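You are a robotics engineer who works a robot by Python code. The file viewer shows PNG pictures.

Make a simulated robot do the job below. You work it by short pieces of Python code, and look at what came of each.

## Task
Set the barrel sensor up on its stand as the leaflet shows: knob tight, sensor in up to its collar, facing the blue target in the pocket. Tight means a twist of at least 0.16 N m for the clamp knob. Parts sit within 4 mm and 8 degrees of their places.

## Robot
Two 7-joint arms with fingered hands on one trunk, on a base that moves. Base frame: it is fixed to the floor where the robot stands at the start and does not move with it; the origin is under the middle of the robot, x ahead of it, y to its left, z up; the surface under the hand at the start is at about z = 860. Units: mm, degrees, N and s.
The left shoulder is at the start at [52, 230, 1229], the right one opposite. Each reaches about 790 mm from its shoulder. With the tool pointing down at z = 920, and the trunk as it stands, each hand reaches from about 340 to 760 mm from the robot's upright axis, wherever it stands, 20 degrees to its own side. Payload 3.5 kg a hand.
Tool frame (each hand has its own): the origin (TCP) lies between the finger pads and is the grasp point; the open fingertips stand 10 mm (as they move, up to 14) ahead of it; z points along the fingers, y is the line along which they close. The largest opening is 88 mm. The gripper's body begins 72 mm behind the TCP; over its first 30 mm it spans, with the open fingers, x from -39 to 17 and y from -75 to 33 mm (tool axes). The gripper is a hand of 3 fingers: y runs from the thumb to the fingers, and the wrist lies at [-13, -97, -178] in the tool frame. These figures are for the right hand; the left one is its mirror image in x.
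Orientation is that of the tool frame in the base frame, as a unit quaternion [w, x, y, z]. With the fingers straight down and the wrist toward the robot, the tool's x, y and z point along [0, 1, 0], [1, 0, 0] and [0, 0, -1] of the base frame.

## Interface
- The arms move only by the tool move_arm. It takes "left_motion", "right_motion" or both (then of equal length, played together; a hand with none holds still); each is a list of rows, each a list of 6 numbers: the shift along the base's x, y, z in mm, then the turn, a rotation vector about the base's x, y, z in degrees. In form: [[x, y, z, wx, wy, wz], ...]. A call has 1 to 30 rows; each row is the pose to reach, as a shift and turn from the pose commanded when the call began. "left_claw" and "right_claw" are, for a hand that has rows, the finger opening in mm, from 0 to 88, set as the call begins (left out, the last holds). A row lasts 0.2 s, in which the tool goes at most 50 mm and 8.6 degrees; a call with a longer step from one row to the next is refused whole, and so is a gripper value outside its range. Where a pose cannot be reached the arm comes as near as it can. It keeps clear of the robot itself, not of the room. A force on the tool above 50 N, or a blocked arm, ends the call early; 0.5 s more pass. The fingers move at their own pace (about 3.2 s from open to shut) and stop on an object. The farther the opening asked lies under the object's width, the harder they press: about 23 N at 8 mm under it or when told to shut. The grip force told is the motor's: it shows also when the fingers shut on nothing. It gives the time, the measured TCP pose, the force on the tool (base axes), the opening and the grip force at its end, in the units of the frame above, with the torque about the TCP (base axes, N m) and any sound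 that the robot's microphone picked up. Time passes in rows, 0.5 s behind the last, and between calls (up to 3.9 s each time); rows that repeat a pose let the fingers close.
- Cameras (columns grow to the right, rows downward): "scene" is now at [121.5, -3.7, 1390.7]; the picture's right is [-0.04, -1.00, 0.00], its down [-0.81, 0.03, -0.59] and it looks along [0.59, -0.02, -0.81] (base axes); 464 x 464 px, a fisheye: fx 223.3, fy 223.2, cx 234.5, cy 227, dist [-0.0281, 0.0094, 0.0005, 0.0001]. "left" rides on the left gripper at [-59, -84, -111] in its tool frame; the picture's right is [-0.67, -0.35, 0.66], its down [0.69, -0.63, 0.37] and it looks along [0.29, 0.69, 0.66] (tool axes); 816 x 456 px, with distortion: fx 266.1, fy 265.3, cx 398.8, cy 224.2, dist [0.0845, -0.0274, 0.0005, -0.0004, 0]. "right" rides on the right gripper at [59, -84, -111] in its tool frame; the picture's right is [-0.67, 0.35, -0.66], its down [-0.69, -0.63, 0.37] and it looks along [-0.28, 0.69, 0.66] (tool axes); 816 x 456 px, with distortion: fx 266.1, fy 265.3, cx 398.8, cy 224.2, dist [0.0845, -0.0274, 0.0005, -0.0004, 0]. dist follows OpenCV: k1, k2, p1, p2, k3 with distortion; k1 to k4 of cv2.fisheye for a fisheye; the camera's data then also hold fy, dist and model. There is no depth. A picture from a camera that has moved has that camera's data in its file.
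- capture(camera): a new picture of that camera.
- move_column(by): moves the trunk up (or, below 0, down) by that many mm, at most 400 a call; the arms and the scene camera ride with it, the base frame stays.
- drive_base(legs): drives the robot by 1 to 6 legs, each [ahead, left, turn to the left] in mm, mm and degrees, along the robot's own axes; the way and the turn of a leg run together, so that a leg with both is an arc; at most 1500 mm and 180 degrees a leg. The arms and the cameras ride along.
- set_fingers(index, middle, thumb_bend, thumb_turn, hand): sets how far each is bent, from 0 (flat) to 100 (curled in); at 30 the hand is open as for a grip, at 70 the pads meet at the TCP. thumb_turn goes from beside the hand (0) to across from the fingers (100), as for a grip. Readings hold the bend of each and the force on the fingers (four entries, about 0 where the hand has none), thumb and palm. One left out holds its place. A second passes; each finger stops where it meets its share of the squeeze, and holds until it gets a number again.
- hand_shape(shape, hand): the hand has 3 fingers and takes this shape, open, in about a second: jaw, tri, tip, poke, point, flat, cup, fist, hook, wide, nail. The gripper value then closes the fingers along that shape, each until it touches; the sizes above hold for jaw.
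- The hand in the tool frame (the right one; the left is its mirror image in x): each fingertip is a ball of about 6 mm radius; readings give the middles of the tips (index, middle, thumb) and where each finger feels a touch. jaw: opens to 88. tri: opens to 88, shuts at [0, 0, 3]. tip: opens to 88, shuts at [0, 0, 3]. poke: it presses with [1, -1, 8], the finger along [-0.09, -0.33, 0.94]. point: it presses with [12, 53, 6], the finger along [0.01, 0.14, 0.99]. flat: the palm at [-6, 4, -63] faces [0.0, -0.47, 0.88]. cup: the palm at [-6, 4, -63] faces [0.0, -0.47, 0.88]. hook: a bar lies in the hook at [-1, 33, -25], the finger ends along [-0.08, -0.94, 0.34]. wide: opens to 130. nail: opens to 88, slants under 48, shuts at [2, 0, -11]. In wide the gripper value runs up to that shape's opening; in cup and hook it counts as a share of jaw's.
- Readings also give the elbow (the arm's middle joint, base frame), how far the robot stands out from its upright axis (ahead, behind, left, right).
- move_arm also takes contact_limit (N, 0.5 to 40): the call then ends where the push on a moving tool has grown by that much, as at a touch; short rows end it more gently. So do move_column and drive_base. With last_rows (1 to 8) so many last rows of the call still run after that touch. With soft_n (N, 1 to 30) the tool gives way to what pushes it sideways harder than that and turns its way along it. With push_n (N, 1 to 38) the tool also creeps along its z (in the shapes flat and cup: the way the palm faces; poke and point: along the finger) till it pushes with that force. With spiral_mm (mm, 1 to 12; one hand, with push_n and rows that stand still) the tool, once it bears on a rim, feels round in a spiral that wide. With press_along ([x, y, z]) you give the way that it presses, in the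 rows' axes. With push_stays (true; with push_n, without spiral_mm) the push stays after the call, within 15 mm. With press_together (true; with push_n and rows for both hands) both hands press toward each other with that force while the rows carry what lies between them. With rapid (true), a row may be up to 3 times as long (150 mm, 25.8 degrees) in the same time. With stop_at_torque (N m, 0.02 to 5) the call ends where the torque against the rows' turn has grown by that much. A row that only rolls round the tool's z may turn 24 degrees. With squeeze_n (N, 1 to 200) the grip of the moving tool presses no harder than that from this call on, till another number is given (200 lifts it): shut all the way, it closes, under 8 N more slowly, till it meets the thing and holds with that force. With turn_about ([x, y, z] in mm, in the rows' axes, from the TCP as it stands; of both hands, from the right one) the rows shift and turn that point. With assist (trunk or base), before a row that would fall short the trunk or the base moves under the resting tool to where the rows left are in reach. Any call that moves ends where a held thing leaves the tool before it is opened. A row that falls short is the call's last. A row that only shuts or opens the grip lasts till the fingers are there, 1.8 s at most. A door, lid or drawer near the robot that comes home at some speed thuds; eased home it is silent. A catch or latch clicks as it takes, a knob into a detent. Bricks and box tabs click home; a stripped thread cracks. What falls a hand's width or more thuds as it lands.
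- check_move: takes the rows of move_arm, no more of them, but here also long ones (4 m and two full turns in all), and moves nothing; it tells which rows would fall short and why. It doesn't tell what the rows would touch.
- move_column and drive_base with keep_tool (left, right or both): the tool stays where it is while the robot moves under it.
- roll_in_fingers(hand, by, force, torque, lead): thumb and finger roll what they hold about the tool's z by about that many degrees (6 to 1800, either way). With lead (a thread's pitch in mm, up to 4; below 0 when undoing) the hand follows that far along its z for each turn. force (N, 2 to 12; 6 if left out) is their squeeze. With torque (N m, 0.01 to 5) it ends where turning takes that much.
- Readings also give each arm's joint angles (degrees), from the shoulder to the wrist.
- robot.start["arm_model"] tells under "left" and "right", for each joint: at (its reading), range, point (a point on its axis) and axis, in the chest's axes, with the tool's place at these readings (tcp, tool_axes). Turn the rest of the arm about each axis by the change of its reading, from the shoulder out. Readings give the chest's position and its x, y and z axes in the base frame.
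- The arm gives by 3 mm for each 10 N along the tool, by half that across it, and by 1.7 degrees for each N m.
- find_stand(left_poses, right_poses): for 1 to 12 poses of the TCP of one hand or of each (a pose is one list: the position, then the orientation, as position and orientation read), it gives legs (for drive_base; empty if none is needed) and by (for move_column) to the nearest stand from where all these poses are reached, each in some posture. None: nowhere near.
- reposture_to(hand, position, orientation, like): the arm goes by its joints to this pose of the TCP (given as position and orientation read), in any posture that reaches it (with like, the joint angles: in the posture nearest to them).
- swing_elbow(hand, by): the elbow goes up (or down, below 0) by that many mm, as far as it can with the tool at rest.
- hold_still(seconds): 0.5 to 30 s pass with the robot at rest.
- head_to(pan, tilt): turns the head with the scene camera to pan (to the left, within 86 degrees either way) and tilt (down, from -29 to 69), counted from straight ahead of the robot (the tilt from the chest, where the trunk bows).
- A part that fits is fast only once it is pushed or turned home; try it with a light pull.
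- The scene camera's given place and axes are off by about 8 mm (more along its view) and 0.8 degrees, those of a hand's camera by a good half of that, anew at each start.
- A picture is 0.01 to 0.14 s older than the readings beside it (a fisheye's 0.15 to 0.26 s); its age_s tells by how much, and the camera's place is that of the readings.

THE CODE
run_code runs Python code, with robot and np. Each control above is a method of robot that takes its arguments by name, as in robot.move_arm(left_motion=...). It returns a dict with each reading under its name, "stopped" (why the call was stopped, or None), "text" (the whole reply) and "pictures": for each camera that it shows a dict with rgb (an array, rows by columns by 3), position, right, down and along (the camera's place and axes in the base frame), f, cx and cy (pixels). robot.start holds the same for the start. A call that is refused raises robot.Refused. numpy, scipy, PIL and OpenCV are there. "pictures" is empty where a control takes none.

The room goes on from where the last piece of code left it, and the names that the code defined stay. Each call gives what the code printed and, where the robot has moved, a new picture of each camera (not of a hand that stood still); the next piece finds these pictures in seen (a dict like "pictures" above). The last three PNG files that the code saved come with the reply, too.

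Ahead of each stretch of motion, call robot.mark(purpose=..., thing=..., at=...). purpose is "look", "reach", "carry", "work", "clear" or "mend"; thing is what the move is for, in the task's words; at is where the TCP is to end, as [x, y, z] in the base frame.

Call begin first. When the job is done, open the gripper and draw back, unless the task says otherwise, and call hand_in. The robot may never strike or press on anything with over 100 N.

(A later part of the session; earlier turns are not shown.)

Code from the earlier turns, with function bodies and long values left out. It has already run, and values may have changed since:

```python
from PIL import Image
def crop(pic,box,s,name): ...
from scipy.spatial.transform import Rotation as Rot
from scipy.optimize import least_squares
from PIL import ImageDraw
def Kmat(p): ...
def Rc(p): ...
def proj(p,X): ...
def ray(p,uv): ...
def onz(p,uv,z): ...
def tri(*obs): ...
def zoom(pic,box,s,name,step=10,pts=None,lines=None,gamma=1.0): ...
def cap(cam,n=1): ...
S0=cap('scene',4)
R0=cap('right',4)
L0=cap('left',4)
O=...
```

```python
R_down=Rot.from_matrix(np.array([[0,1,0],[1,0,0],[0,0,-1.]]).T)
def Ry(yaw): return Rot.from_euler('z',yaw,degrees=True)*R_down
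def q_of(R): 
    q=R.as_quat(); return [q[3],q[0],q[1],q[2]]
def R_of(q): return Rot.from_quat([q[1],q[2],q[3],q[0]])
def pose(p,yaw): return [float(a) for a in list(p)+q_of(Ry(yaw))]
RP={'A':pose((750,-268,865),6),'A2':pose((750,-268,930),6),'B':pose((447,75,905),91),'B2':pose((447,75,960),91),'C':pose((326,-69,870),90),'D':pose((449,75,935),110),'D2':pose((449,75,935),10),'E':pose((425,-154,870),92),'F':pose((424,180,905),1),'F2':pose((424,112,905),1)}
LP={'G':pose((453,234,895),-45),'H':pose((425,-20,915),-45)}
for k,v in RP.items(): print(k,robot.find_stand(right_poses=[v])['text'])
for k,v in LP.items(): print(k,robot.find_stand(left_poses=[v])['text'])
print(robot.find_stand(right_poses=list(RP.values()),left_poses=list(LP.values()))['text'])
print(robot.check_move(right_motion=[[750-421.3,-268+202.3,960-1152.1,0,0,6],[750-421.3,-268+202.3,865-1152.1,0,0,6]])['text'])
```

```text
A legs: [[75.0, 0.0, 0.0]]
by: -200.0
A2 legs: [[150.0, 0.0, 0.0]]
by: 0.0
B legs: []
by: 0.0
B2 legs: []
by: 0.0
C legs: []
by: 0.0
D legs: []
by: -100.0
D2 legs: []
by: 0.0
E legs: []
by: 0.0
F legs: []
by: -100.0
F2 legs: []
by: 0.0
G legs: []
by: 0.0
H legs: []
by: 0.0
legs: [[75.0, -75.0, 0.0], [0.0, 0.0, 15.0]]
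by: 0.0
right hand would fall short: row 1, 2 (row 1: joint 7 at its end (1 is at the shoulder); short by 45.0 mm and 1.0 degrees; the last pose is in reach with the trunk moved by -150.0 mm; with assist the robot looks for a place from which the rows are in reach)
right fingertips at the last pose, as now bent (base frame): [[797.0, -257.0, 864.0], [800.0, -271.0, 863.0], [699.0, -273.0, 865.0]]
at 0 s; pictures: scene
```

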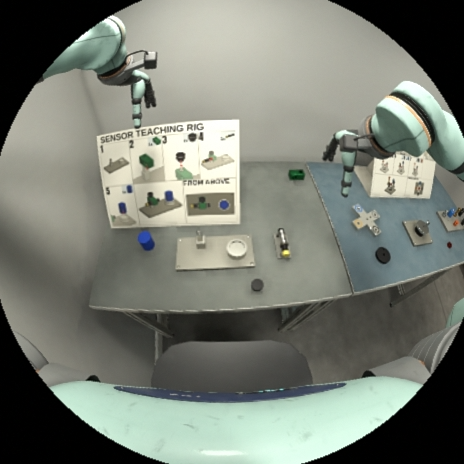

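```python
AM=robot.start['arm_model']
def fk(h,q,chest):
    m=AM[h]; R=np.eye(3); t=np.zeros(3); pts=[]
    for i in range(7):
        a=np.array(m['axis'][i]); p=np.array(m['point'][i])
        pts.append(R@p+t)
        Ri=Rot.from_rotvec(a/np.linalg.norm(a)*np.radians(q[i]-m['at'][i])).as_matrix()
        t=R@(p-Ri@p)+t; R=R@Ri
    tcp=R@np.array(m['tcp'])+t; Rt=R@np.array(m['tool_axes']).T
    cp,cR=chest
    return cp+cR@tcp, cR@Rt, [cp+cR@p for p in pts]
def chest_of(r): return np.array(r['chest position']),np.array(r['chest axes']).T
def ik(h,p,R,q0,chest,w=0.02):
    rg=np.array(AM[h]['range']); q0=np.clip(q0,rg[:,0]+.5,rg[:,1]-.5)
    def f(q):
        t,Rt,_=fk(h,q,chest)
        return np.r_[t-p,3*np.degrees((Rot.from_matrix(Rt)*R.inv()).as_rotvec()),w*(q-q0)]
    s=least_squares(f,q0,bounds=(rg[:,0],rg[:,1]))
    return s.x,np.linalg.norm(s.fun[:6])
st=robot.start; ch0=chest_of(st)
print(fk('right',st['right_joint angles'],ch0)[0])
def chain(h,q,seq,ch,n=6):
    q=np.array(q,float)
    for a,b in zip(seq[:-1],seq[1:]):
        emax=0
        for s in np.linspace(0,1,n+1)[1:]:
            x=np.array(a,float)*(1-s)+np.array(b,float)*s
            q,e=ik(h,x[:3],Ry(x[3]),q,ch); emax=max(e,emax)
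        print(b,np.round(q),round(e,1),round(emax,1),np.round(fk(h,q,ch)[2][3]))
    return q
seq=[(421,-202,1152,0),(750,-268,930,6),(750,-268,865,6),(447,75,960,91),(447,75,905,91),(326,-69,870,90),(449,75,935,90),(449,75,935,0),(425,-154,870,92),(424,180,905,1),(424,112,905,1)]
chain('right',st['right_joint angles'],seq,ch0)
for uv in [(89,306),(200,312),(350,293),(305,162),(245,162)]: print(uv,onz(S0,uv,856))
for uv in [(405,215),(300,95),(286,133)]: print(uv,onz(R0,uv,856))
for y in (6,-20,30):
  print(robot.check_move(right_motion=[[750-421.3,-268+202.3,865-1152.1,0,0,y]])['text'])
for dx in (60,100,140):
  print(dx,robot.check_move(right_motion=[[750-dx-421.3,-268+202.3,940-1152.1,0,0,6],[750-dx-421.3,-268+202.3,865-1152.1,0,0,6]])['text'])
```

```text
[ 418.59 -201.01 1153.49]
(750, -268, 930, 6) [  85.   35.  -99.   32.  -90.   36. -172.] 23.8 23.8 [ 350. -304. 1179.]
(750, -268, 865, 6) [  79.   29.  -98.   25.  -90.   29. -172.] 31.1 31.1 [ 345. -287. 1136.]
(447, 75, 960, 91) [ 116.   29. -120.  100.  -90.    7. -172.] 34.4 34.4 [ 342. -231. 1320.]
(447, 75, 905, 91) [ 111.   24. -123.   95.  -90.    2. -172.] 29.4 33.4 [ 352. -213. 1285.]
(326, -69, 870, 90) [  96.   51. -122.  122. -124.   11. -166.] 0.0 0.0 [ 325. -369. 1251.]
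(449, 75, 935, 90) [ 126.   10. -145.   85. -116.  -32. -109.] 0.0 0.0 [ 319. -134. 1336.]
(449, 75, 935, 0) [ 118.   13. -116.   97. -133.   66.  -75.] 0.0 0.0 [ 334. -147. 1309.]
(425, -154, 870, 92) [ 104.   51. -137.  100. -164.  -26. -110.] 0.0 0.0 [ 322. -363. 1284.]
(424, 180, 905, 1) [ 109.   -4. -107.   75. -135.   77.  -87.] 0.0 0.0 [ 316.  -77. 1236.]
(424, 112, 905, 1) [ 110.    7. -110.   92. -141.   76.  -79.] 0.0 0.0 [ 339. -129. 1259.]
(89, 306) [250.25 398.99 856.  ]
(200, 312) [257.34  73.76 856.  ]
(350, 293) [ 275.97 -327.37  856.  ]
(305, 162) [ 831.2 -322.1  856. ]
(245, 162) [823.79 -72.52 856.  ]
(405, 215) [ 802.19 -319.32  856.  ]
(300, 95) [823.53  16.21 856.  ]
(286, 133) [719.63 -30.09 856.  ]
right hand would fall short: row 1 (row 1: joint 7 at its end (1 is at the shoulder); short by 57.0 mm and 1.0 degrees; the last pose is in reach with the trunk moved by -150.0 mm; with assist the robot looks for a place from which the rows are in reach)
right fingertips at the last pose, as now bent (base frame): [[797.0, -257.0, 864.0], [800.0, -271.0, 863.0], [699.0, -273.0, 865.0]]
right hand would fall short: row 1 (row 1: the arm is stretched; short by 33.0 mm and 1.0 degrees; the last pose is in reach with the trunk moved by -150.0 mm; with assist the robot looks for a place from which the rows are in reach)
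right fingertips at the last pose, as now bent (base frame): [[797.0, -280.0, 864.0], [793.0, -293.0, 863.0], [702.0, -250.0, 865.0]]
right hand would fall short: row 1 (row 1: joint 7 at its end (1 is at the shoulder); short by 143.0 mm and 10.0 degrees; the last pose is in reach with the trunk moved by -200.0 mm; with assist the robot looks for a place from which the rows are in reach)
right fingertips at the last pose, as now bent (base frame): [[789.0, -239.0, 864.0], [797.0, -250.0, 863.0], [706.0, -292.0, 865.0]]
60 every row is in reach
right fingertips at the last pose, as now bent (base frame): [[737.0, -257.0, 864.0], [740.0, -271.0, 863.0], [639.0, -273.0, 865.0]]
100 every row is in reach
right fingertips at the last pose, as now bent (base frame): [[697.0, -257.0, 864.0], [700.0, -271.0, 863.0], [599.0, -273.0, 865.0]]
140 every row is in reach
right fingertips at the last pose, as now bent (base frame): [[657.0, -257.0, 864.0], [660.0, -271.0, 863.0], [559.0, -273.0, 865.0]]
at 0 s; pictures: scene
```

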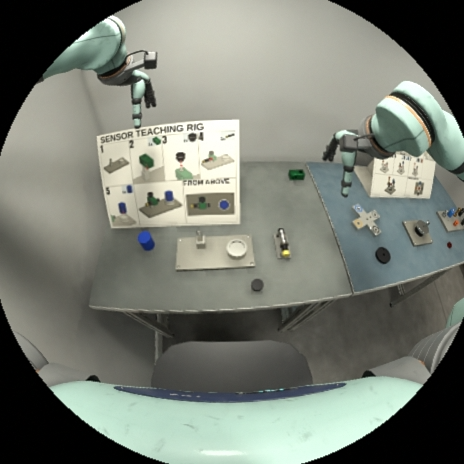

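```python
def test_stand(sx,sy,sh,seq,h='right'):
    p0=np.array(st[h+'_position']); Rz=Rot.from_euler('z',-sh,degrees=True)
    rows=[[float(v) for v in list(Rz.apply(np.array(s[:3])-[sx,sy,0])-p0)+[0,0,s[3]-sh]] for s in seq]
    return robot.check_move(**{h+'_motion':rows})['text'].split('\n')[0]
seq2=[(750,-268,930,6),(750,-268,865,6),(600,-200,950,30),(447,75,960,91),(447,75,905,91),(326,-69,870,60),(449,75,935,60),(449,75,935,0),(425,-154,870,92),(424,180,905,1),(424,112,905,1)]
for s in [(0,0,0),(50,0,0),(50,0,15),(75,-75,15),(30,0,20),(40,40,10),(0,0,25)]:
    print(s,test_stand(*s,seq2))
for z in (200,300,500,700,800): print(z,onz(S0,(232,340),z),onz(S0,(152,385),z),onz(S0,(312,382),z))
print(onz(S0,(280,330),0),onz(S0,(165,335),0))
zoom(S0,(80,280,400,420),4,'a.png',step=20,gamma=0.6)
```

```text
(0, 0, 0) right hand would fall short: row 1, 2, 3, 4, 5, 6 (row 1: joint 7 at its end (1 is at the shoulder); short by 49.0 mm and 1.0 degrees; another posture of the arm reaches the last pose; with assist the robot looks for a place from which the rows are in reach)
(50, 0, 0) right hand would fall short: row 2, 4, 5, 6, 7, 10 (row 2: joint 7 at its end (1 is at the shoulder); short by 6.0 mm and 0.0 degrees; another posture of the arm reaches the last pose; with assist the robot looks for a place from which the rows are in reach)
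(50, 0, 15) right hand would fall short: row 6, 7, 9, 10 (row 6: joint 5, 7 at its end (1 is at the shoulder); short by 59.0 mm and 10.0 degrees; another posture of the arm reaches the last pose; with assist the robot looks for a place from which the rows are in reach)
(75, -75, 15) right hand would fall short: row 6, 7, 9, 10 (row 6: joint 5 at its end (1 is at the shoulder); short by 89.0 mm and 15.0 degrees; another posture of the arm reaches the last pose; with assist the robot looks for a place from which the rows are in reach)
(30, 0, 20) right hand would fall short: row 6, 7, 9, 10 (row 6: joint 4, 5 at its end (1 is at the shoulder); short by 54.0 mm and 9.0 degrees; another posture of the arm reaches the last pose; with assist the robot looks for a place from which the rows are in reach)
(40, 40, 10) right hand would fall short: row 6, 9, 10 (row 6: joint 4, 5 at its end (1 is at the shoulder); short by 24.0 mm and 4.0 degrees; another posture of the arm reaches the last pose; with assist the robot looks for a place from which the rows are in reach)
(0, 0, 25) right hand would fall short: row 6, 7, 9, 10 (row 6: joint 4, 5, 7 at its end (1 is at the shoulder); short by 29.0 mm and 5.0 degrees; another posture of the arm reaches the last pose; with assist the robot looks for a place from which the rows are in reach)
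200 [264.78   0.41 200.  ] [ -6.86 424.02 200.  ] [ -15.66 -402.38  200.  ]
300 [252.75   0.06 300.  ] [  3.92 388.1  300.  ] [  -4.14 -368.9   300.  ]
500 [228.68  -0.63 500.  ] [ 25.48 316.26 500.  ] [  18.9  -301.93  500.  ]
700 [204.61  -1.32 700.  ] [ 47.04 244.41 700.  ] [  41.94 -234.97  700.  ]
800 [192.58  -1.66 800.  ] [ 57.82 208.49 800.  ] [  53.46 -201.48  800.  ]
[ 332.95 -298.14    0.  ] [312.58 420.26   0.  ]
at 0 s; pictures: scene, a.png
```

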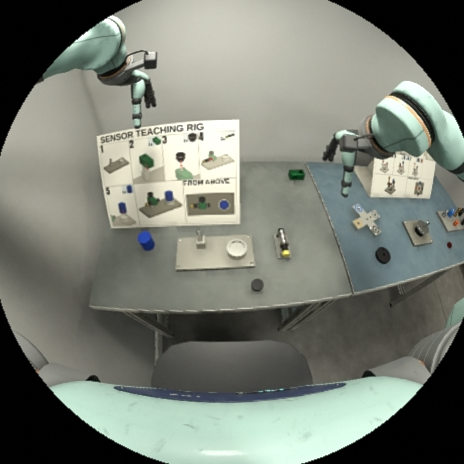

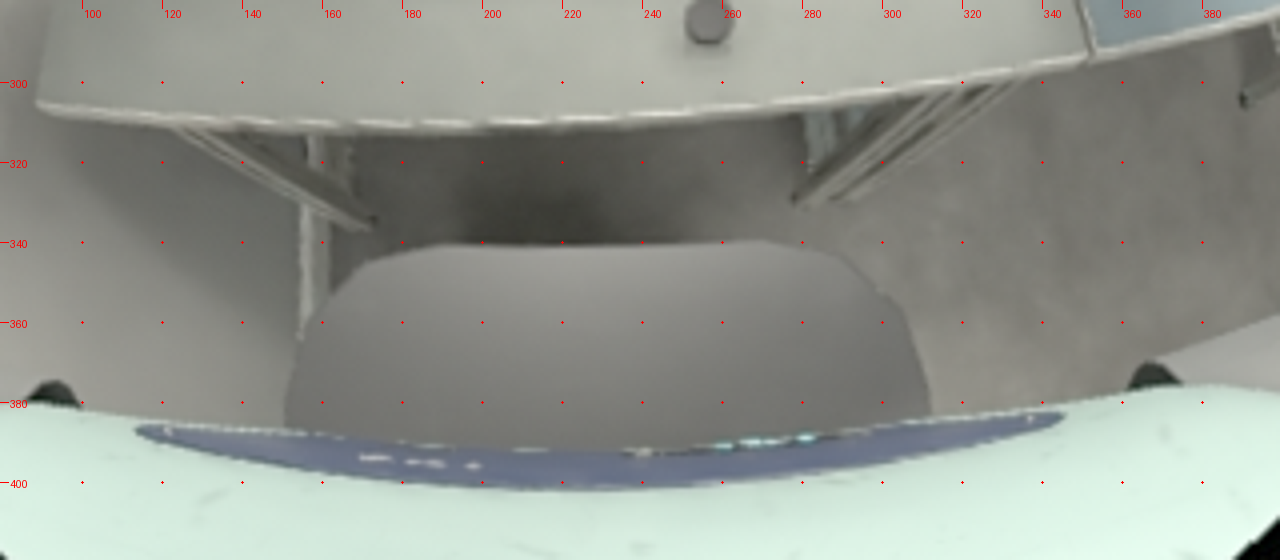

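```python
def ik_el(h,p,R,q0,chest,ez,free=True):
    rg=np.array(AM[h]['range'],float)
    if free: rg[4]=[-400,400]; rg[6]=[-400,400]
    q0=np.clip(q0,rg[:,0]+.5,rg[:,1]-.5)
    def f(q):
        t,Rt,pts=fk(h,q,chest)
        return np.r_[t-p,3*np.degrees((Rot.from_matrix(Rt)*R.inv()).as_rotvec()),0.05*(pts[3][2]-ez)]
    s=least_squares(f,q0,bounds=(rg[:,0],rg[:,1]))
    return s.x,np.linalg.norm(s.fun[:6])
ch1=(np.array([30,0,1049.]),Rot.from_euler('y',10,degrees=True).as_matrix())
for s in [(750,-268,865,6),(447,75,905,91),(326,-69,870,60),(449,75,935,60),(425,-154,870,92),(424,180,905,1),(424,112,905,1)]:
    print(s)
    for ez in (1050,1130,1210):
        q,e=ik_el('right',np.array(s[:3]),Ry(s[3]),[90,40,-90,90,80,-50,10],ch1,ez)
        print('   ',np.round(q),round(e,1),np.round(fk('right',q,ch1)[2][3]))
for s in [(453,234,895,-30),(425,-20,915,-30),(425,-20,915,0),(326,-69,870,-45),(449,75,935,-45)]:
    print(s)
    for ez in (1130,1210,1270):
        q,e=ik_el('left',np.array(s[:3]),Ry(s[3]),st['left_joint angles'],ch1,ez)
        print('   ',np.round(q),round(e,1),np.round(fk('left',q,ch1)[2][3]))
```

```text
(750, -268, 865, 6)
    [ 89.  44. -70.  42.  98. -61.  29.] 0.0 [ 372. -341. 1050.]
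    [ 112.   37. -147.   42.  173.  -36.    1.] 0.0 [ 380. -288. 1127.]
    [ 113.   37. -147.   42.  173.  -35.    1.] 0.5 [ 380. -289. 1128.]
(447, 75, 905, 91)
    [ 92.  36. -65.  98. 115. -71.   7.] 0.0 [ 385. -297. 1050.]
    [108.  40. -86.  98. 126. -51.  -4.] 0.0 [ 379. -293. 1130.]
    [ 127.   37. -111.   98.  154.  -32.  -31.] 0.0 [ 355. -256. 1210.]
(326, -69, 870, 60)
    [  55.   49.  -37.  144.   98. -103.   63.] 11.9 [ 297. -415.  929.]
    [ 65.  58. -48. 144.  94. -87.  61.] 13.4 [ 306. -434.  986.]
    [ 153.   44. -147.  144.  -11.  -19.  151.] 11.2 [ 272. -277. 1308.]
(449, 75, 935, 60)
    [ 91.  35. -59. 108.  96. -84.  56.] 0.0 [ 386. -295. 1050.]
    [107.  42. -78. 108.  98. -63.  53.] 0.0 [ 377. -300. 1130.]
    [ 125.   42. -100.  108.  102.  -41.   49.] 0.0 [ 352. -279. 1210.]
(425, -154, 870, 92)
    [ 71.  75. -57. 117. 131. -70. -21.] 0.0 [ 267. -479. 1050.]
    [ 99.  79. -93. 118. 140. -52. -37.] 0.0 [ 270. -466. 1130.]
    [ 128.   72. -131.  117.  164.  -37.  -65.] 0.0 [ 276. -421. 1210.]
(424, 180, 905, 1)
    [ 101.    3.  -66.   87.   97. -130.  143.] 0.0 [ 369. -117. 1050.]
    [ 117.    8.  -82.   88.  102. -107.  140.] 0.0 [ 361. -116. 1130.]
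    [ 136.    7. -100.   88.  109.  -80.  133.] 0.0 [ 318.  -92. 1210.]
(424, 112, 905, 1)
    [  98.   15.  -67.  104.  102. -134.  149.] 0.0 [ 387. -182. 1050.]
    [ 113.   20.  -81.  104.  101. -110.  144.] 0.0 [ 380. -181. 1130.]
    [130.  20. -98. 104. 103. -86. 140.] 0.0 [ 347. -159. 1210.]
(453, 234, 895, -30)
    [ 89.  95. -79. 132.  90. -53.  51.] 0.0 [ 195.  509. 1130.]
    [ 140.   88. -140.  131.   82.  -33.   53.] 0.0 [ 200.  475. 1210.]
    [ 145.   85. -147.  130.   81.  -29.   54.] 0.1 [ 202.  465. 1225.]
(425, -20, 915, -30)
    [106.  46. -79. 125.  88. -85. 104.] 0.0 [ 371.  323. 1130.]
    [124.  46. -99. 125.  84. -65. 105.] 0.0 [ 347.  302. 1210.]
    [ 140.   41. -116.  124.   79.  -46.  109.] 0.0 [ 313.  263. 1270.]
(425, -20, 915, 0)
    [ 108.   36.  -79.  121.  102. -114.  146.] 0.0 [ 382.  272. 1130.]
    [126.  37. -96. 121.  99. -91. 142.] 0.0 [ 355.  254. 1210.]
    [ 141.   33. -111.  121.   98.  -70.  139.] 0.0 [ 315.  219. 1270.]
(326, -69, 870, -45)
    [110.  34. -87. 133.  77. -81. 113.] 0.0 [ 384.  258. 1130.]
    [ 127.   32. -101.  133.   70.  -62.  119.] 0.0 [ 356.  228. 1210.]
    [ 143.   27. -114.  133.   60.  -46.  130.] 0.0 [ 311.  185. 1270.]
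(449, 75, 935, -45)
    [100.  68. -75. 127.  96. -66.  61.] 0.0 [ 311.  428. 1130.]
    [ 125.   68. -105.  127.   93.  -45.   59.] 0.0 [ 292.  405. 1210.]
    [ 143.   61. -128.  126.   91.  -26.   58.] 0.0 [ 274.  363. 1270.]
at 0 s; pictures: none, as the robot has not moved
```

```python
q0=np.array(st['right_joint angles'])
for tgt,ez in [((620,-262,1130),1250),((620,-262,1130),1320),((680,-265,1120),1280),((560,-250,1140),1300)]:
    q,e=ik_el('right',np.array(tgt),Ry(6),[90,40,-90,90,80,-50,10],ch0,ez,free=False)
    print(tgt,np.round(q),round(e,2))
    path=np.array([fk('right',q0*(1-s)+q*s,ch0)[0] for s in np.linspace(0,1,11)])
    a,b=path[0],path[-1]; u=(b-a)/np.linalg.norm(b-a)
    d=[np.linalg.norm(p-(a+u*np.clip((p-a)@u,0,np.linalg.norm(b-a)))) for p in path]
    print(np.round(path).tolist(),round(max(d)))
```

```text
(620, -262, 1130) [ 85.  65. -61.  82.  99. -82.  56.] 0.0
[[419.0, -201.0, 1153.0], [405.0, -134.0, 1160.0], [400.0, -74.0, 1202.0], [420.0, -38.0, 1270.0], [470.0, -39.0, 1339.0], [542.0, -76.0, 1381.0], [614.0, -135.0, 1379.0], [666.0, -196.0, 1333.0], [682.0, -242.0, 1260.0], [663.0, -263.0, 1186.0], [620.0, -262.0, 1130.0]] 282
(620, -262, 1130) [106.  68. -95.  83. 108. -63.  52.] 0.0
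[[419.0, -201.0, 1153.0], [399.0, -141.0, 1150.0], [391.0, -85.0, 1179.0], [410.0, -46.0, 1232.0], [461.0, -36.0, 1286.0], [534.0, -58.0, 1319.0], [606.0, -106.0, 1318.0], [656.0, -165.0, 1282.0], [673.0, -217.0, 1227.0], [658.0, -251.0, 1171.0], [620.0, -262.0, 1130.0]] 242
(680, -265, 1120) [ 98.  56. -83.  60. 109. -67.  41.] 0.0
[[419.0, -201.0, 1153.0], [409.0, -138.0, 1155.0], [413.0, -79.0, 1192.0], [445.0, -42.0, 1253.0], [509.0, -40.0, 1314.0], [592.0, -74.0, 1349.0], [670.0, -134.0, 1342.0], [721.0, -198.0, 1298.0], [736.0, -248.0, 1231.0], [718.0, -270.0, 1165.0], [680.0, -265.0, 1120.0]] 267
(560, -250, 1140) [ 97.  76. -78. 100. 102. -75.  66.] 0.0
[[419.0, -201.0, 1153.0], [395.0, -139.0, 1154.0], [380.0, -81.0, 1187.0], [390.0, -43.0, 1245.0], [431.0, -35.0, 1306.0], [494.0, -59.0, 1344.0], [560.0, -105.0, 1345.0], [607.0, -159.0, 1309.0], [622.0, -206.0, 1250.0], [604.0, -237.0, 1187.0], [560.0, -250.0, 1140.0]] 250
at 0 s; pictures: none, as the robot has not moved
```

```python
def show(r,h='right'):
    R=R_of(r[h+'_orientation']); d=(R*R_down.inv()).as_euler('zyx',degrees=True)
    print('t',r['t'],'stop:',r['stopped'],'| pos',r[h+'_position'],'yaw/tilt',d,'F',r[h+'_force'],'T',r[h+'_torque'],'open',r[h+'_opening'],'grip',r[h+'_grip_force'],'q',r[h+'_joint angles'])
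robot.mark(purpose='reach',thing='green clamp block',at=[750,-268,868])
try:
    r=robot.reposture_to(hand='right',position=[620,-262,1140],orientation=[float(a) for a in q_of(Ry(6))],like=[106,68,-95,83,108,-63,52])
    print(r['text'])
except robot.Refused as e: print('refused',e)
```

```text
t: 5.0
left_position: [536.0, 161.5, 1223.4]
left_orientation: [-0.001, 0.707, 0.707, -0.001]
left_force: [0.2, 0.2, -0.2]
left_torque: [-0.03, 0.0, 0.02]
left_opening: 87.4
left_grip_force: 0.0
left_shape: jaw
left_bend: [30.0, 30.0, 30.0, 97.0]
left_finger forces: [0.1, 0.1, 0.0, 0.0, 0.0, 0.0]
left_fingertips: [[-5.4, 49.1, 2.1], [9.3, 49.6, 2.1], [0.0, -50.1, 1.0]]
left_joint angles: [137.0, 64.1, -113.2, 99.4, 117.4, -70.1, 79.3]
left_elbow: [233.0, 373.2, 1427.5]
right_position: [620.6, -260.5, 1140.6]
right_orientation: [0.0, 0.67, 0.742, 0.001]
right_force: [-0.5, -0.5, 0.1]
right_torque: [0.01, 0.0, 0.04]
right_opening: 87.7
right_grip_force: 0.0
right_shape: jaw
right_bend: [30.0, 30.0, 30.0, 97.0]
right_finger forces: [0.1, 0.0, 0.1, 0.1, 0.0, 0.0]
right_fingertips: [[4.7, 49.1, 1.7], [-8.9, 49.3, 2.6], [0.6, -50.1, 1.6]]
right_joint angles: [108.0, 68.4, -95.3, 83.4, 108.6, -63.5, 52.6]
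right_elbow: [267.7, -420.0, 1329.4]
trunk travel left (down, up): [-275.0, 179.0]
robot x, y, heading: [0.9, -1.1, 0.3]
stands out: [685.0, 230.0, 452.0, 497.0]
chest position: [-0.3, -0.2, 1200.0]
chest axes: [[0.9961, 0.0, -0.0883], [0.0, 1.0, 0.0004], [0.0883, -0.0004, 0.9961]]
head pan, tilt: [-2.1, 48.9]
at 5 s; pictures: scene, right
```

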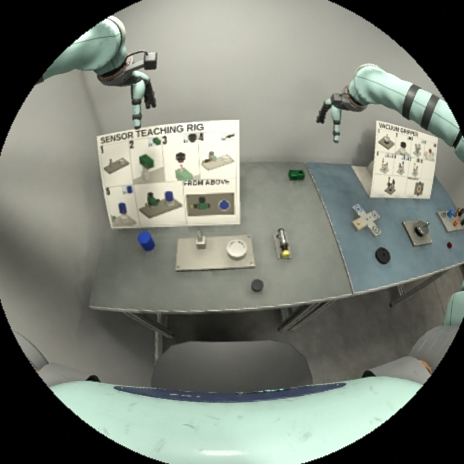

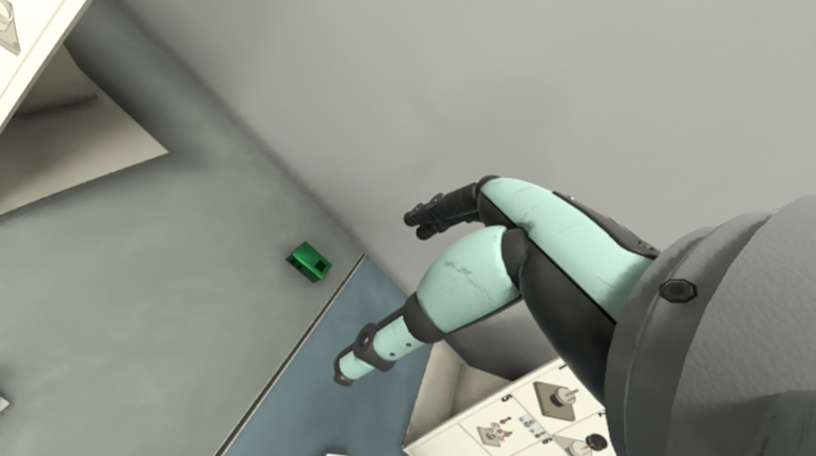

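```python
R1=cap('right',3); r1=r
zoom(R1,(275,230,340,295),14,'a.png',gamma=0.7)
p0=np.array(r['right_position'])
print(robot.check_move(right_motion=[list(np.array([750,-268,930])-p0)+[0,0,0],list(np.array([750,-268,862])-p0)+[0,0,0]])['text'])
```

```text
right hand would fall short: row 1, 2 (row 1: the arm is stretched; short by 29.0 mm and 0.0 degrees; the last pose is in reach with the trunk moved by -150.0 mm; with assist the robot looks for a place from which the rows are in reach)
right fingertips at the last pose, as now bent (base frame): [[798.0, -259.0, 859.0], [800.0, -273.0, 858.0], [700.0, -275.0, 860.0]]
at 5 s; pictures: scene, a.png
```

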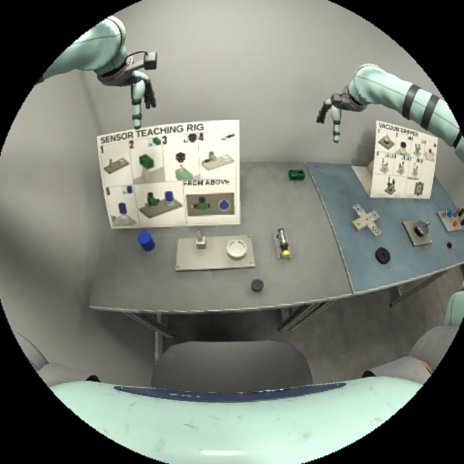

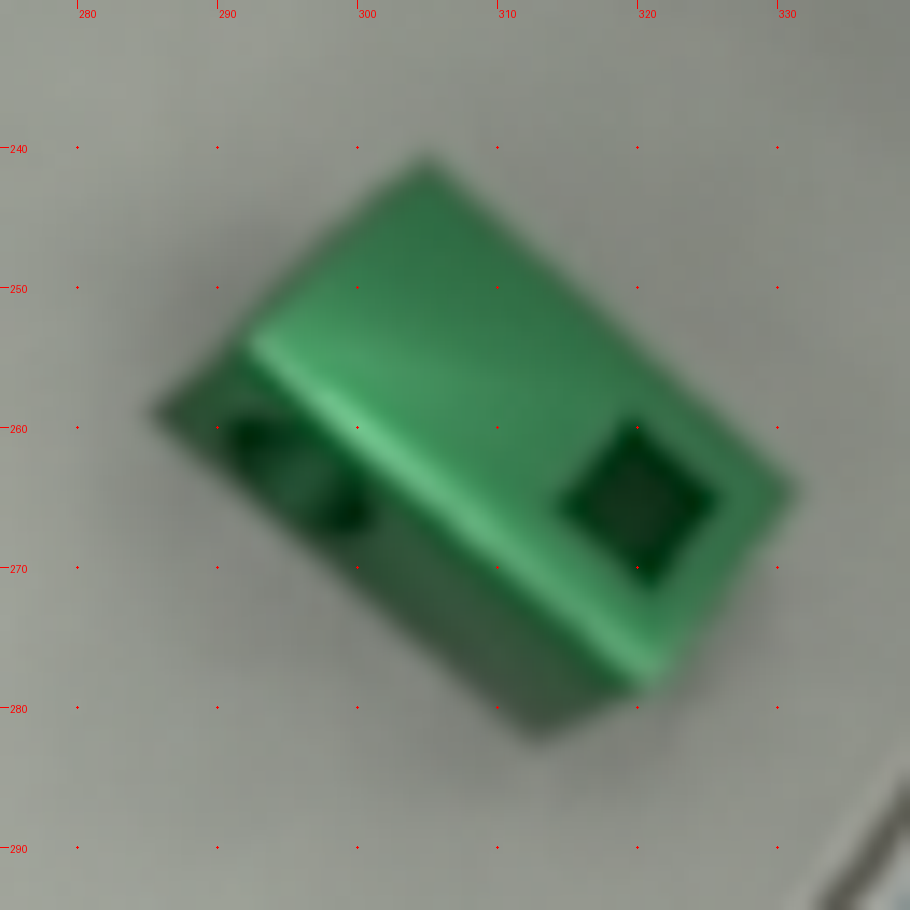

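```python
r=robot.move_column(by=-150); print(r['text'])
r2=r; R2=cap('right',3); L2=cap('left',3); S2=cap('scene',3)
p0=np.array(r['right_position'])
print(robot.check_move(right_motion=[list(np.array([750,-268,930])-p0)+[0,0,0],list(np.array([750,-268,862])-p0)+[0,0,0]])['text'])
```

```text
t: 7.1
left_position: [539.1, 150.1, 1170.0]
left_orientation: [-0.006, 0.707, 0.707, -0.004]
left_force: [0.2, -0.3, 0.0]
left_torque: [0.02, -0.01, 0.01]
left_opening: 87.5
left_grip_force: 0.1
left_shape: jaw
left_bend: [30.0, 30.0, 30.0, 97.0]
left_finger forces: [0.0, 0.0, 0.0, 0.0, 0.1, 0.0]
left_fingertips: [[-5.4, 49.1, 2.1], [9.3, 49.6, 2.1], [0.0, -50.1, 1.0]]
left_joint angles: [132.8, 65.4, -103.6, 102.0, 114.8, -77.4, 85.9]
left_elbow: [256.0, 384.5, 1366.7]
right_position: [623.6, -261.6, 1088.0]
right_orientation: [-0.004, 0.67, 0.743, -0.001]
right_force: [0.7, -0.2, 0.4]
right_torque: [0.0, 0.01, -0.03]
right_opening: 87.7
right_grip_force: 0.2
right_shape: jaw
right_bend: [30.0, 30.0, 30.0, 97.0]
right_finger forces: [0.1, 0.0, 0.1, 0.0, 0.0, 0.0]
right_fingertips: [[4.7, 49.1, 1.7], [-8.9, 49.3, 2.6], [0.6, -50.1, 1.6]]
right_joint angles: [101.6, 70.7, -83.3, 86.9, 104.2, -70.0, 56.4]
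right_elbow: [279.8, -436.6, 1258.4]
the left forearm leant on something, up to 24 N
trunk travel left (down, up): [-237.0, 218.0]
robot x, y, heading: [0.8, -0.8, 0.3]
stands out: [688.0, 230.0, 458.0, 508.0]
chest position: [14.2, -1.2, 1160.6]
chest axes: [[0.9915, 0.0004, -0.1304], [-0.0004, 1.0, 0.0], [0.1304, 0.0, 0.9915]]
head pan, tilt: [-2.1, 48.9]
stops so far: 1
stopped: the arm was blocked (no touch is felt); the commanded pose is now the measured one
the left hand was carried 13.0 mm aside
right hand would fall short: row 2 (row 2: the arm is stretched; short by 67.0 mm and 0.0 degrees; the last pose is in reach with the trunk moved by -100.0 mm; with assist the robot looks for a place from which the rows are in reach)
right fingertips at the last pose, as now bent (base frame): [[797.0, -258.0, 859.0], [799.0, -272.0, 858.0], [699.0, -273.0, 860.0]]
at 7 s; pictures: scene, right, left
```

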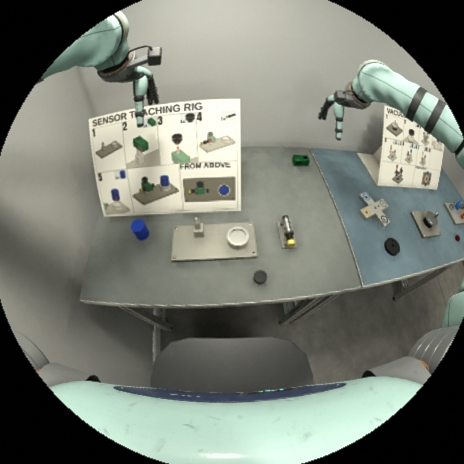

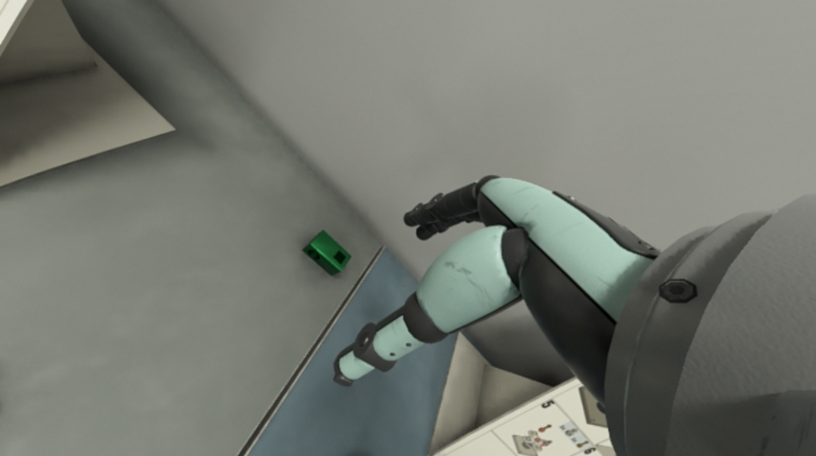

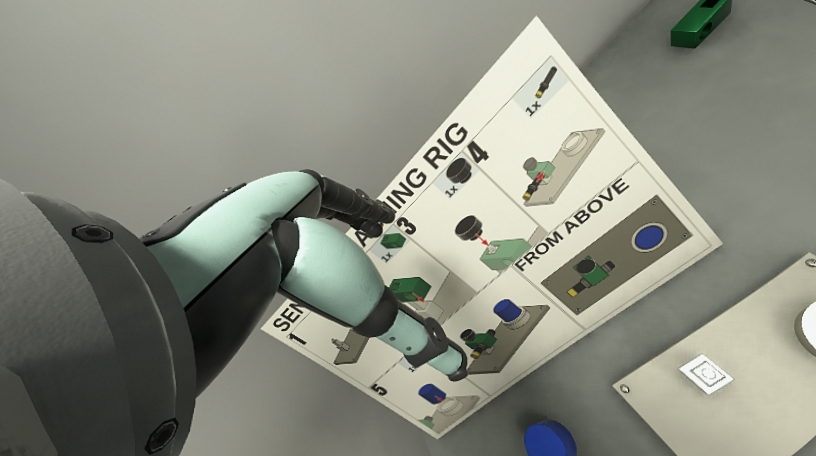

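```python
for uv in [(162,350),(161,330),(160,316)]: print('skirting foot',onz(S0,uv,0))
for uv in [(154,360),(154.5,335),(156,316)]: print('skirting top',onz(S0,uv,70))
st=r2
seq3=[(750,-268,930,6),(750,-268,862,6),(600,-200,950,30),(447,75,960,91),(447,75,905,91),(326,-69,870,90),(449,75,935,90),(449,75,935,20),(425,-154,870,92),(424,180,905,1),(424,112,905,1),(453,234,895,50),(425,-20,915,50)]
for s in [(0,0,0),(0,-40,0),(40,-40,0),(45,-60,0),(60,-60,0),(30,-80,10),(20,-100,15)]:
    print(s,test_stand(*s,seq3))
ch2=chest_of(r2)
for tgt in [(539,150,1170),(560,60,1250),(580,80,1260),(600,100,1270)]:
    q,e=ik('left',np.array(tgt),Ry(0),np.array(r2['left_joint angles']),ch2)
    print(tgt,np.round(q),np.round(fk('left',q,ch2)[2][3]))
```

```text
skirting foot [211.69 435.75   0.  ]
skirting foot [344.08 448.89   0.  ]
skirting foot [438.63 462.18   0.  ]
skirting top [139.25 461.58  70.  ]
skirting top [297.68 466.12  70.  ]
skirting top [421.02 465.19  70.  ]
(0, 0, 0) right hand would fall short: row 1, 2 (row 1: the arm is stretched; short by 7.0 mm and 0.0 degrees; another posture of the arm reaches the last pose; with assist the robot looks for a place from which the rows are in reach)
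(0, -40, 0) right hand would fall short: row 2 (row 2: the arm is stretched; short by 63.0 mm and 0.0 degrees; another posture of the arm reaches the last pose; with assist the robot looks for a place from which the rows are in reach)
(40, -40, 0) every row is in reach
(45, -60, 0) every row is in reach
(60, -60, 0) every row is in reach
(30, -80, 10) every row is in reach
(20, -100, 15) every row is in reach
(539, 150, 1170) [ 132.   66. -104.  103.  113.  -77.   86.] [ 261.  385. 1362.]
(560, 60, 1250) [ 138.   48. -100.   80.  127.  -87.   84.] [ 283.  294. 1391.]
(580, 80, 1260) [136.  48. -99.  74. 128. -88.  79.] [ 288.  297. 1384.]
(600, 100, 1270) [134.  48. -98.  68. 128. -89.  73.] [ 294.  297. 1378.]
at 7 s; pictures: scene
```

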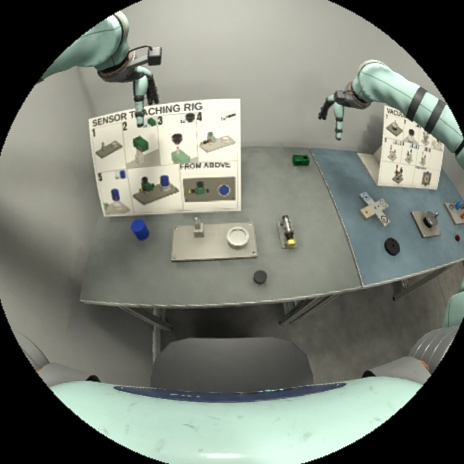

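```python
print(onz(S2,(232,337),100),onz(S2,(232,337),850),onz(S2,(281,323),0))
robot.mark(purpose='mend',thing='left arm clear of the side wall, clamp block in reach',at=[671,-317,1088])
r=robot.drive_base(legs=[[47,-55,0]]); print(r['text'])
r3=r; R3=cap('right',3); L3=cap('left',3); S3=cap('scene',3)
```

```text
[257.41   0.57 100.  ] [188.52  -1.46 850.  ] [ 333.97 -296.63    0.  ]
t: 8.7
left_position: [587.6, 93.0, 1169.8]
left_orientation: [-0.006, 0.708, 0.707, -0.003]
left_force: [-0.7, -0.1, 0.4]
left_torque: [0.02, -0.01, -0.01]
left_opening: 87.5
left_grip_force: 0.0
left_shape: jaw
left_bend: [30.0, 30.0, 30.0, 97.0]
left_finger forces: [0.1, 0.0, 0.0, 0.0, 0.0, 0.1]
left_fingertips: [[-5.4, 49.1, 2.1], [9.3, 49.6, 2.1], [0.0, -50.1, 1.0]]
left_joint angles: [133.0, 65.5, -103.6, 102.3, 114.8, -77.4, 86.1]
left_elbow: [299.4, 329.6, 1360.9]
right_position: [669.8, -317.8, 1086.9]
right_orientation: [-0.005, 0.67, 0.743, 0.0]
right_force: [-0.1, 0.1, 0.5]
right_torque: [-0.01, 0.02, -0.01]
right_opening: 87.7
right_grip_force: 0.2
right_shape: jaw
right_bend: [30.0, 30.0, 30.0, 97.0]
right_finger forces: [0.0, 0.1, 0.0, 0.1, 0.0, 0.0]
right_fingertips: [[4.7, 49.1, 1.7], [-8.9, 49.3, 2.6], [0.6, -50.1, 1.6]]
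right_joint angles: [101.7, 70.8, -83.3, 87.2, 104.1, -70.0, 56.6]
right_elbow: [326.0, -489.2, 1260.5]
trunk travel left (down, up): [-236.0, 218.0]
robot x, y, heading: [46.9, -51.8, -0.0]
stands out: [689.0, 262.0, 456.0, 511.0]
chest position: [62.4, -58.5, 1160.1]
chest axes: [[0.9913, 0.0003, -0.1318], [0.0, 1.0, 0.0022], [0.1318, -0.0021, 0.9913]]
head pan, tilt: [-2.1, 48.8]
stops so far: 1
at 9 s; pictures: scene, right, left
```

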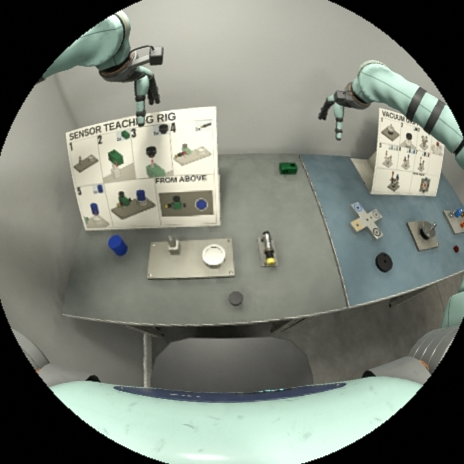

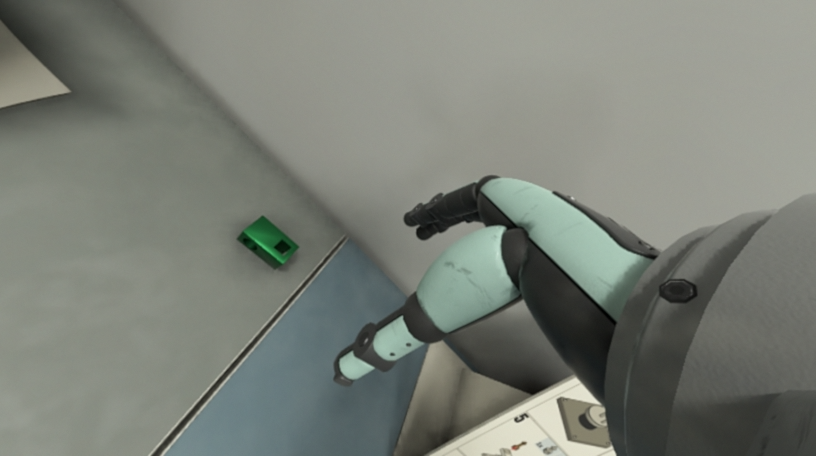

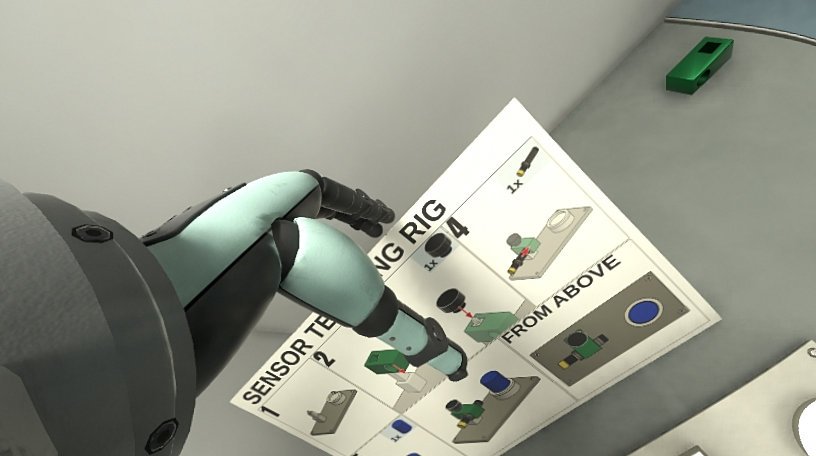

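```python
zoom(R2,(295,220,360,285),14,'a.png',gamma=0.7)
zoom(R3,(228,205,308,280),12,'b.png',gamma=0.7)
zoom(L3,(655,25,745,105),11,'c.png',gamma=0.7)
```

```text
at 9 s; pictures: a.png, b.png, c.png
```

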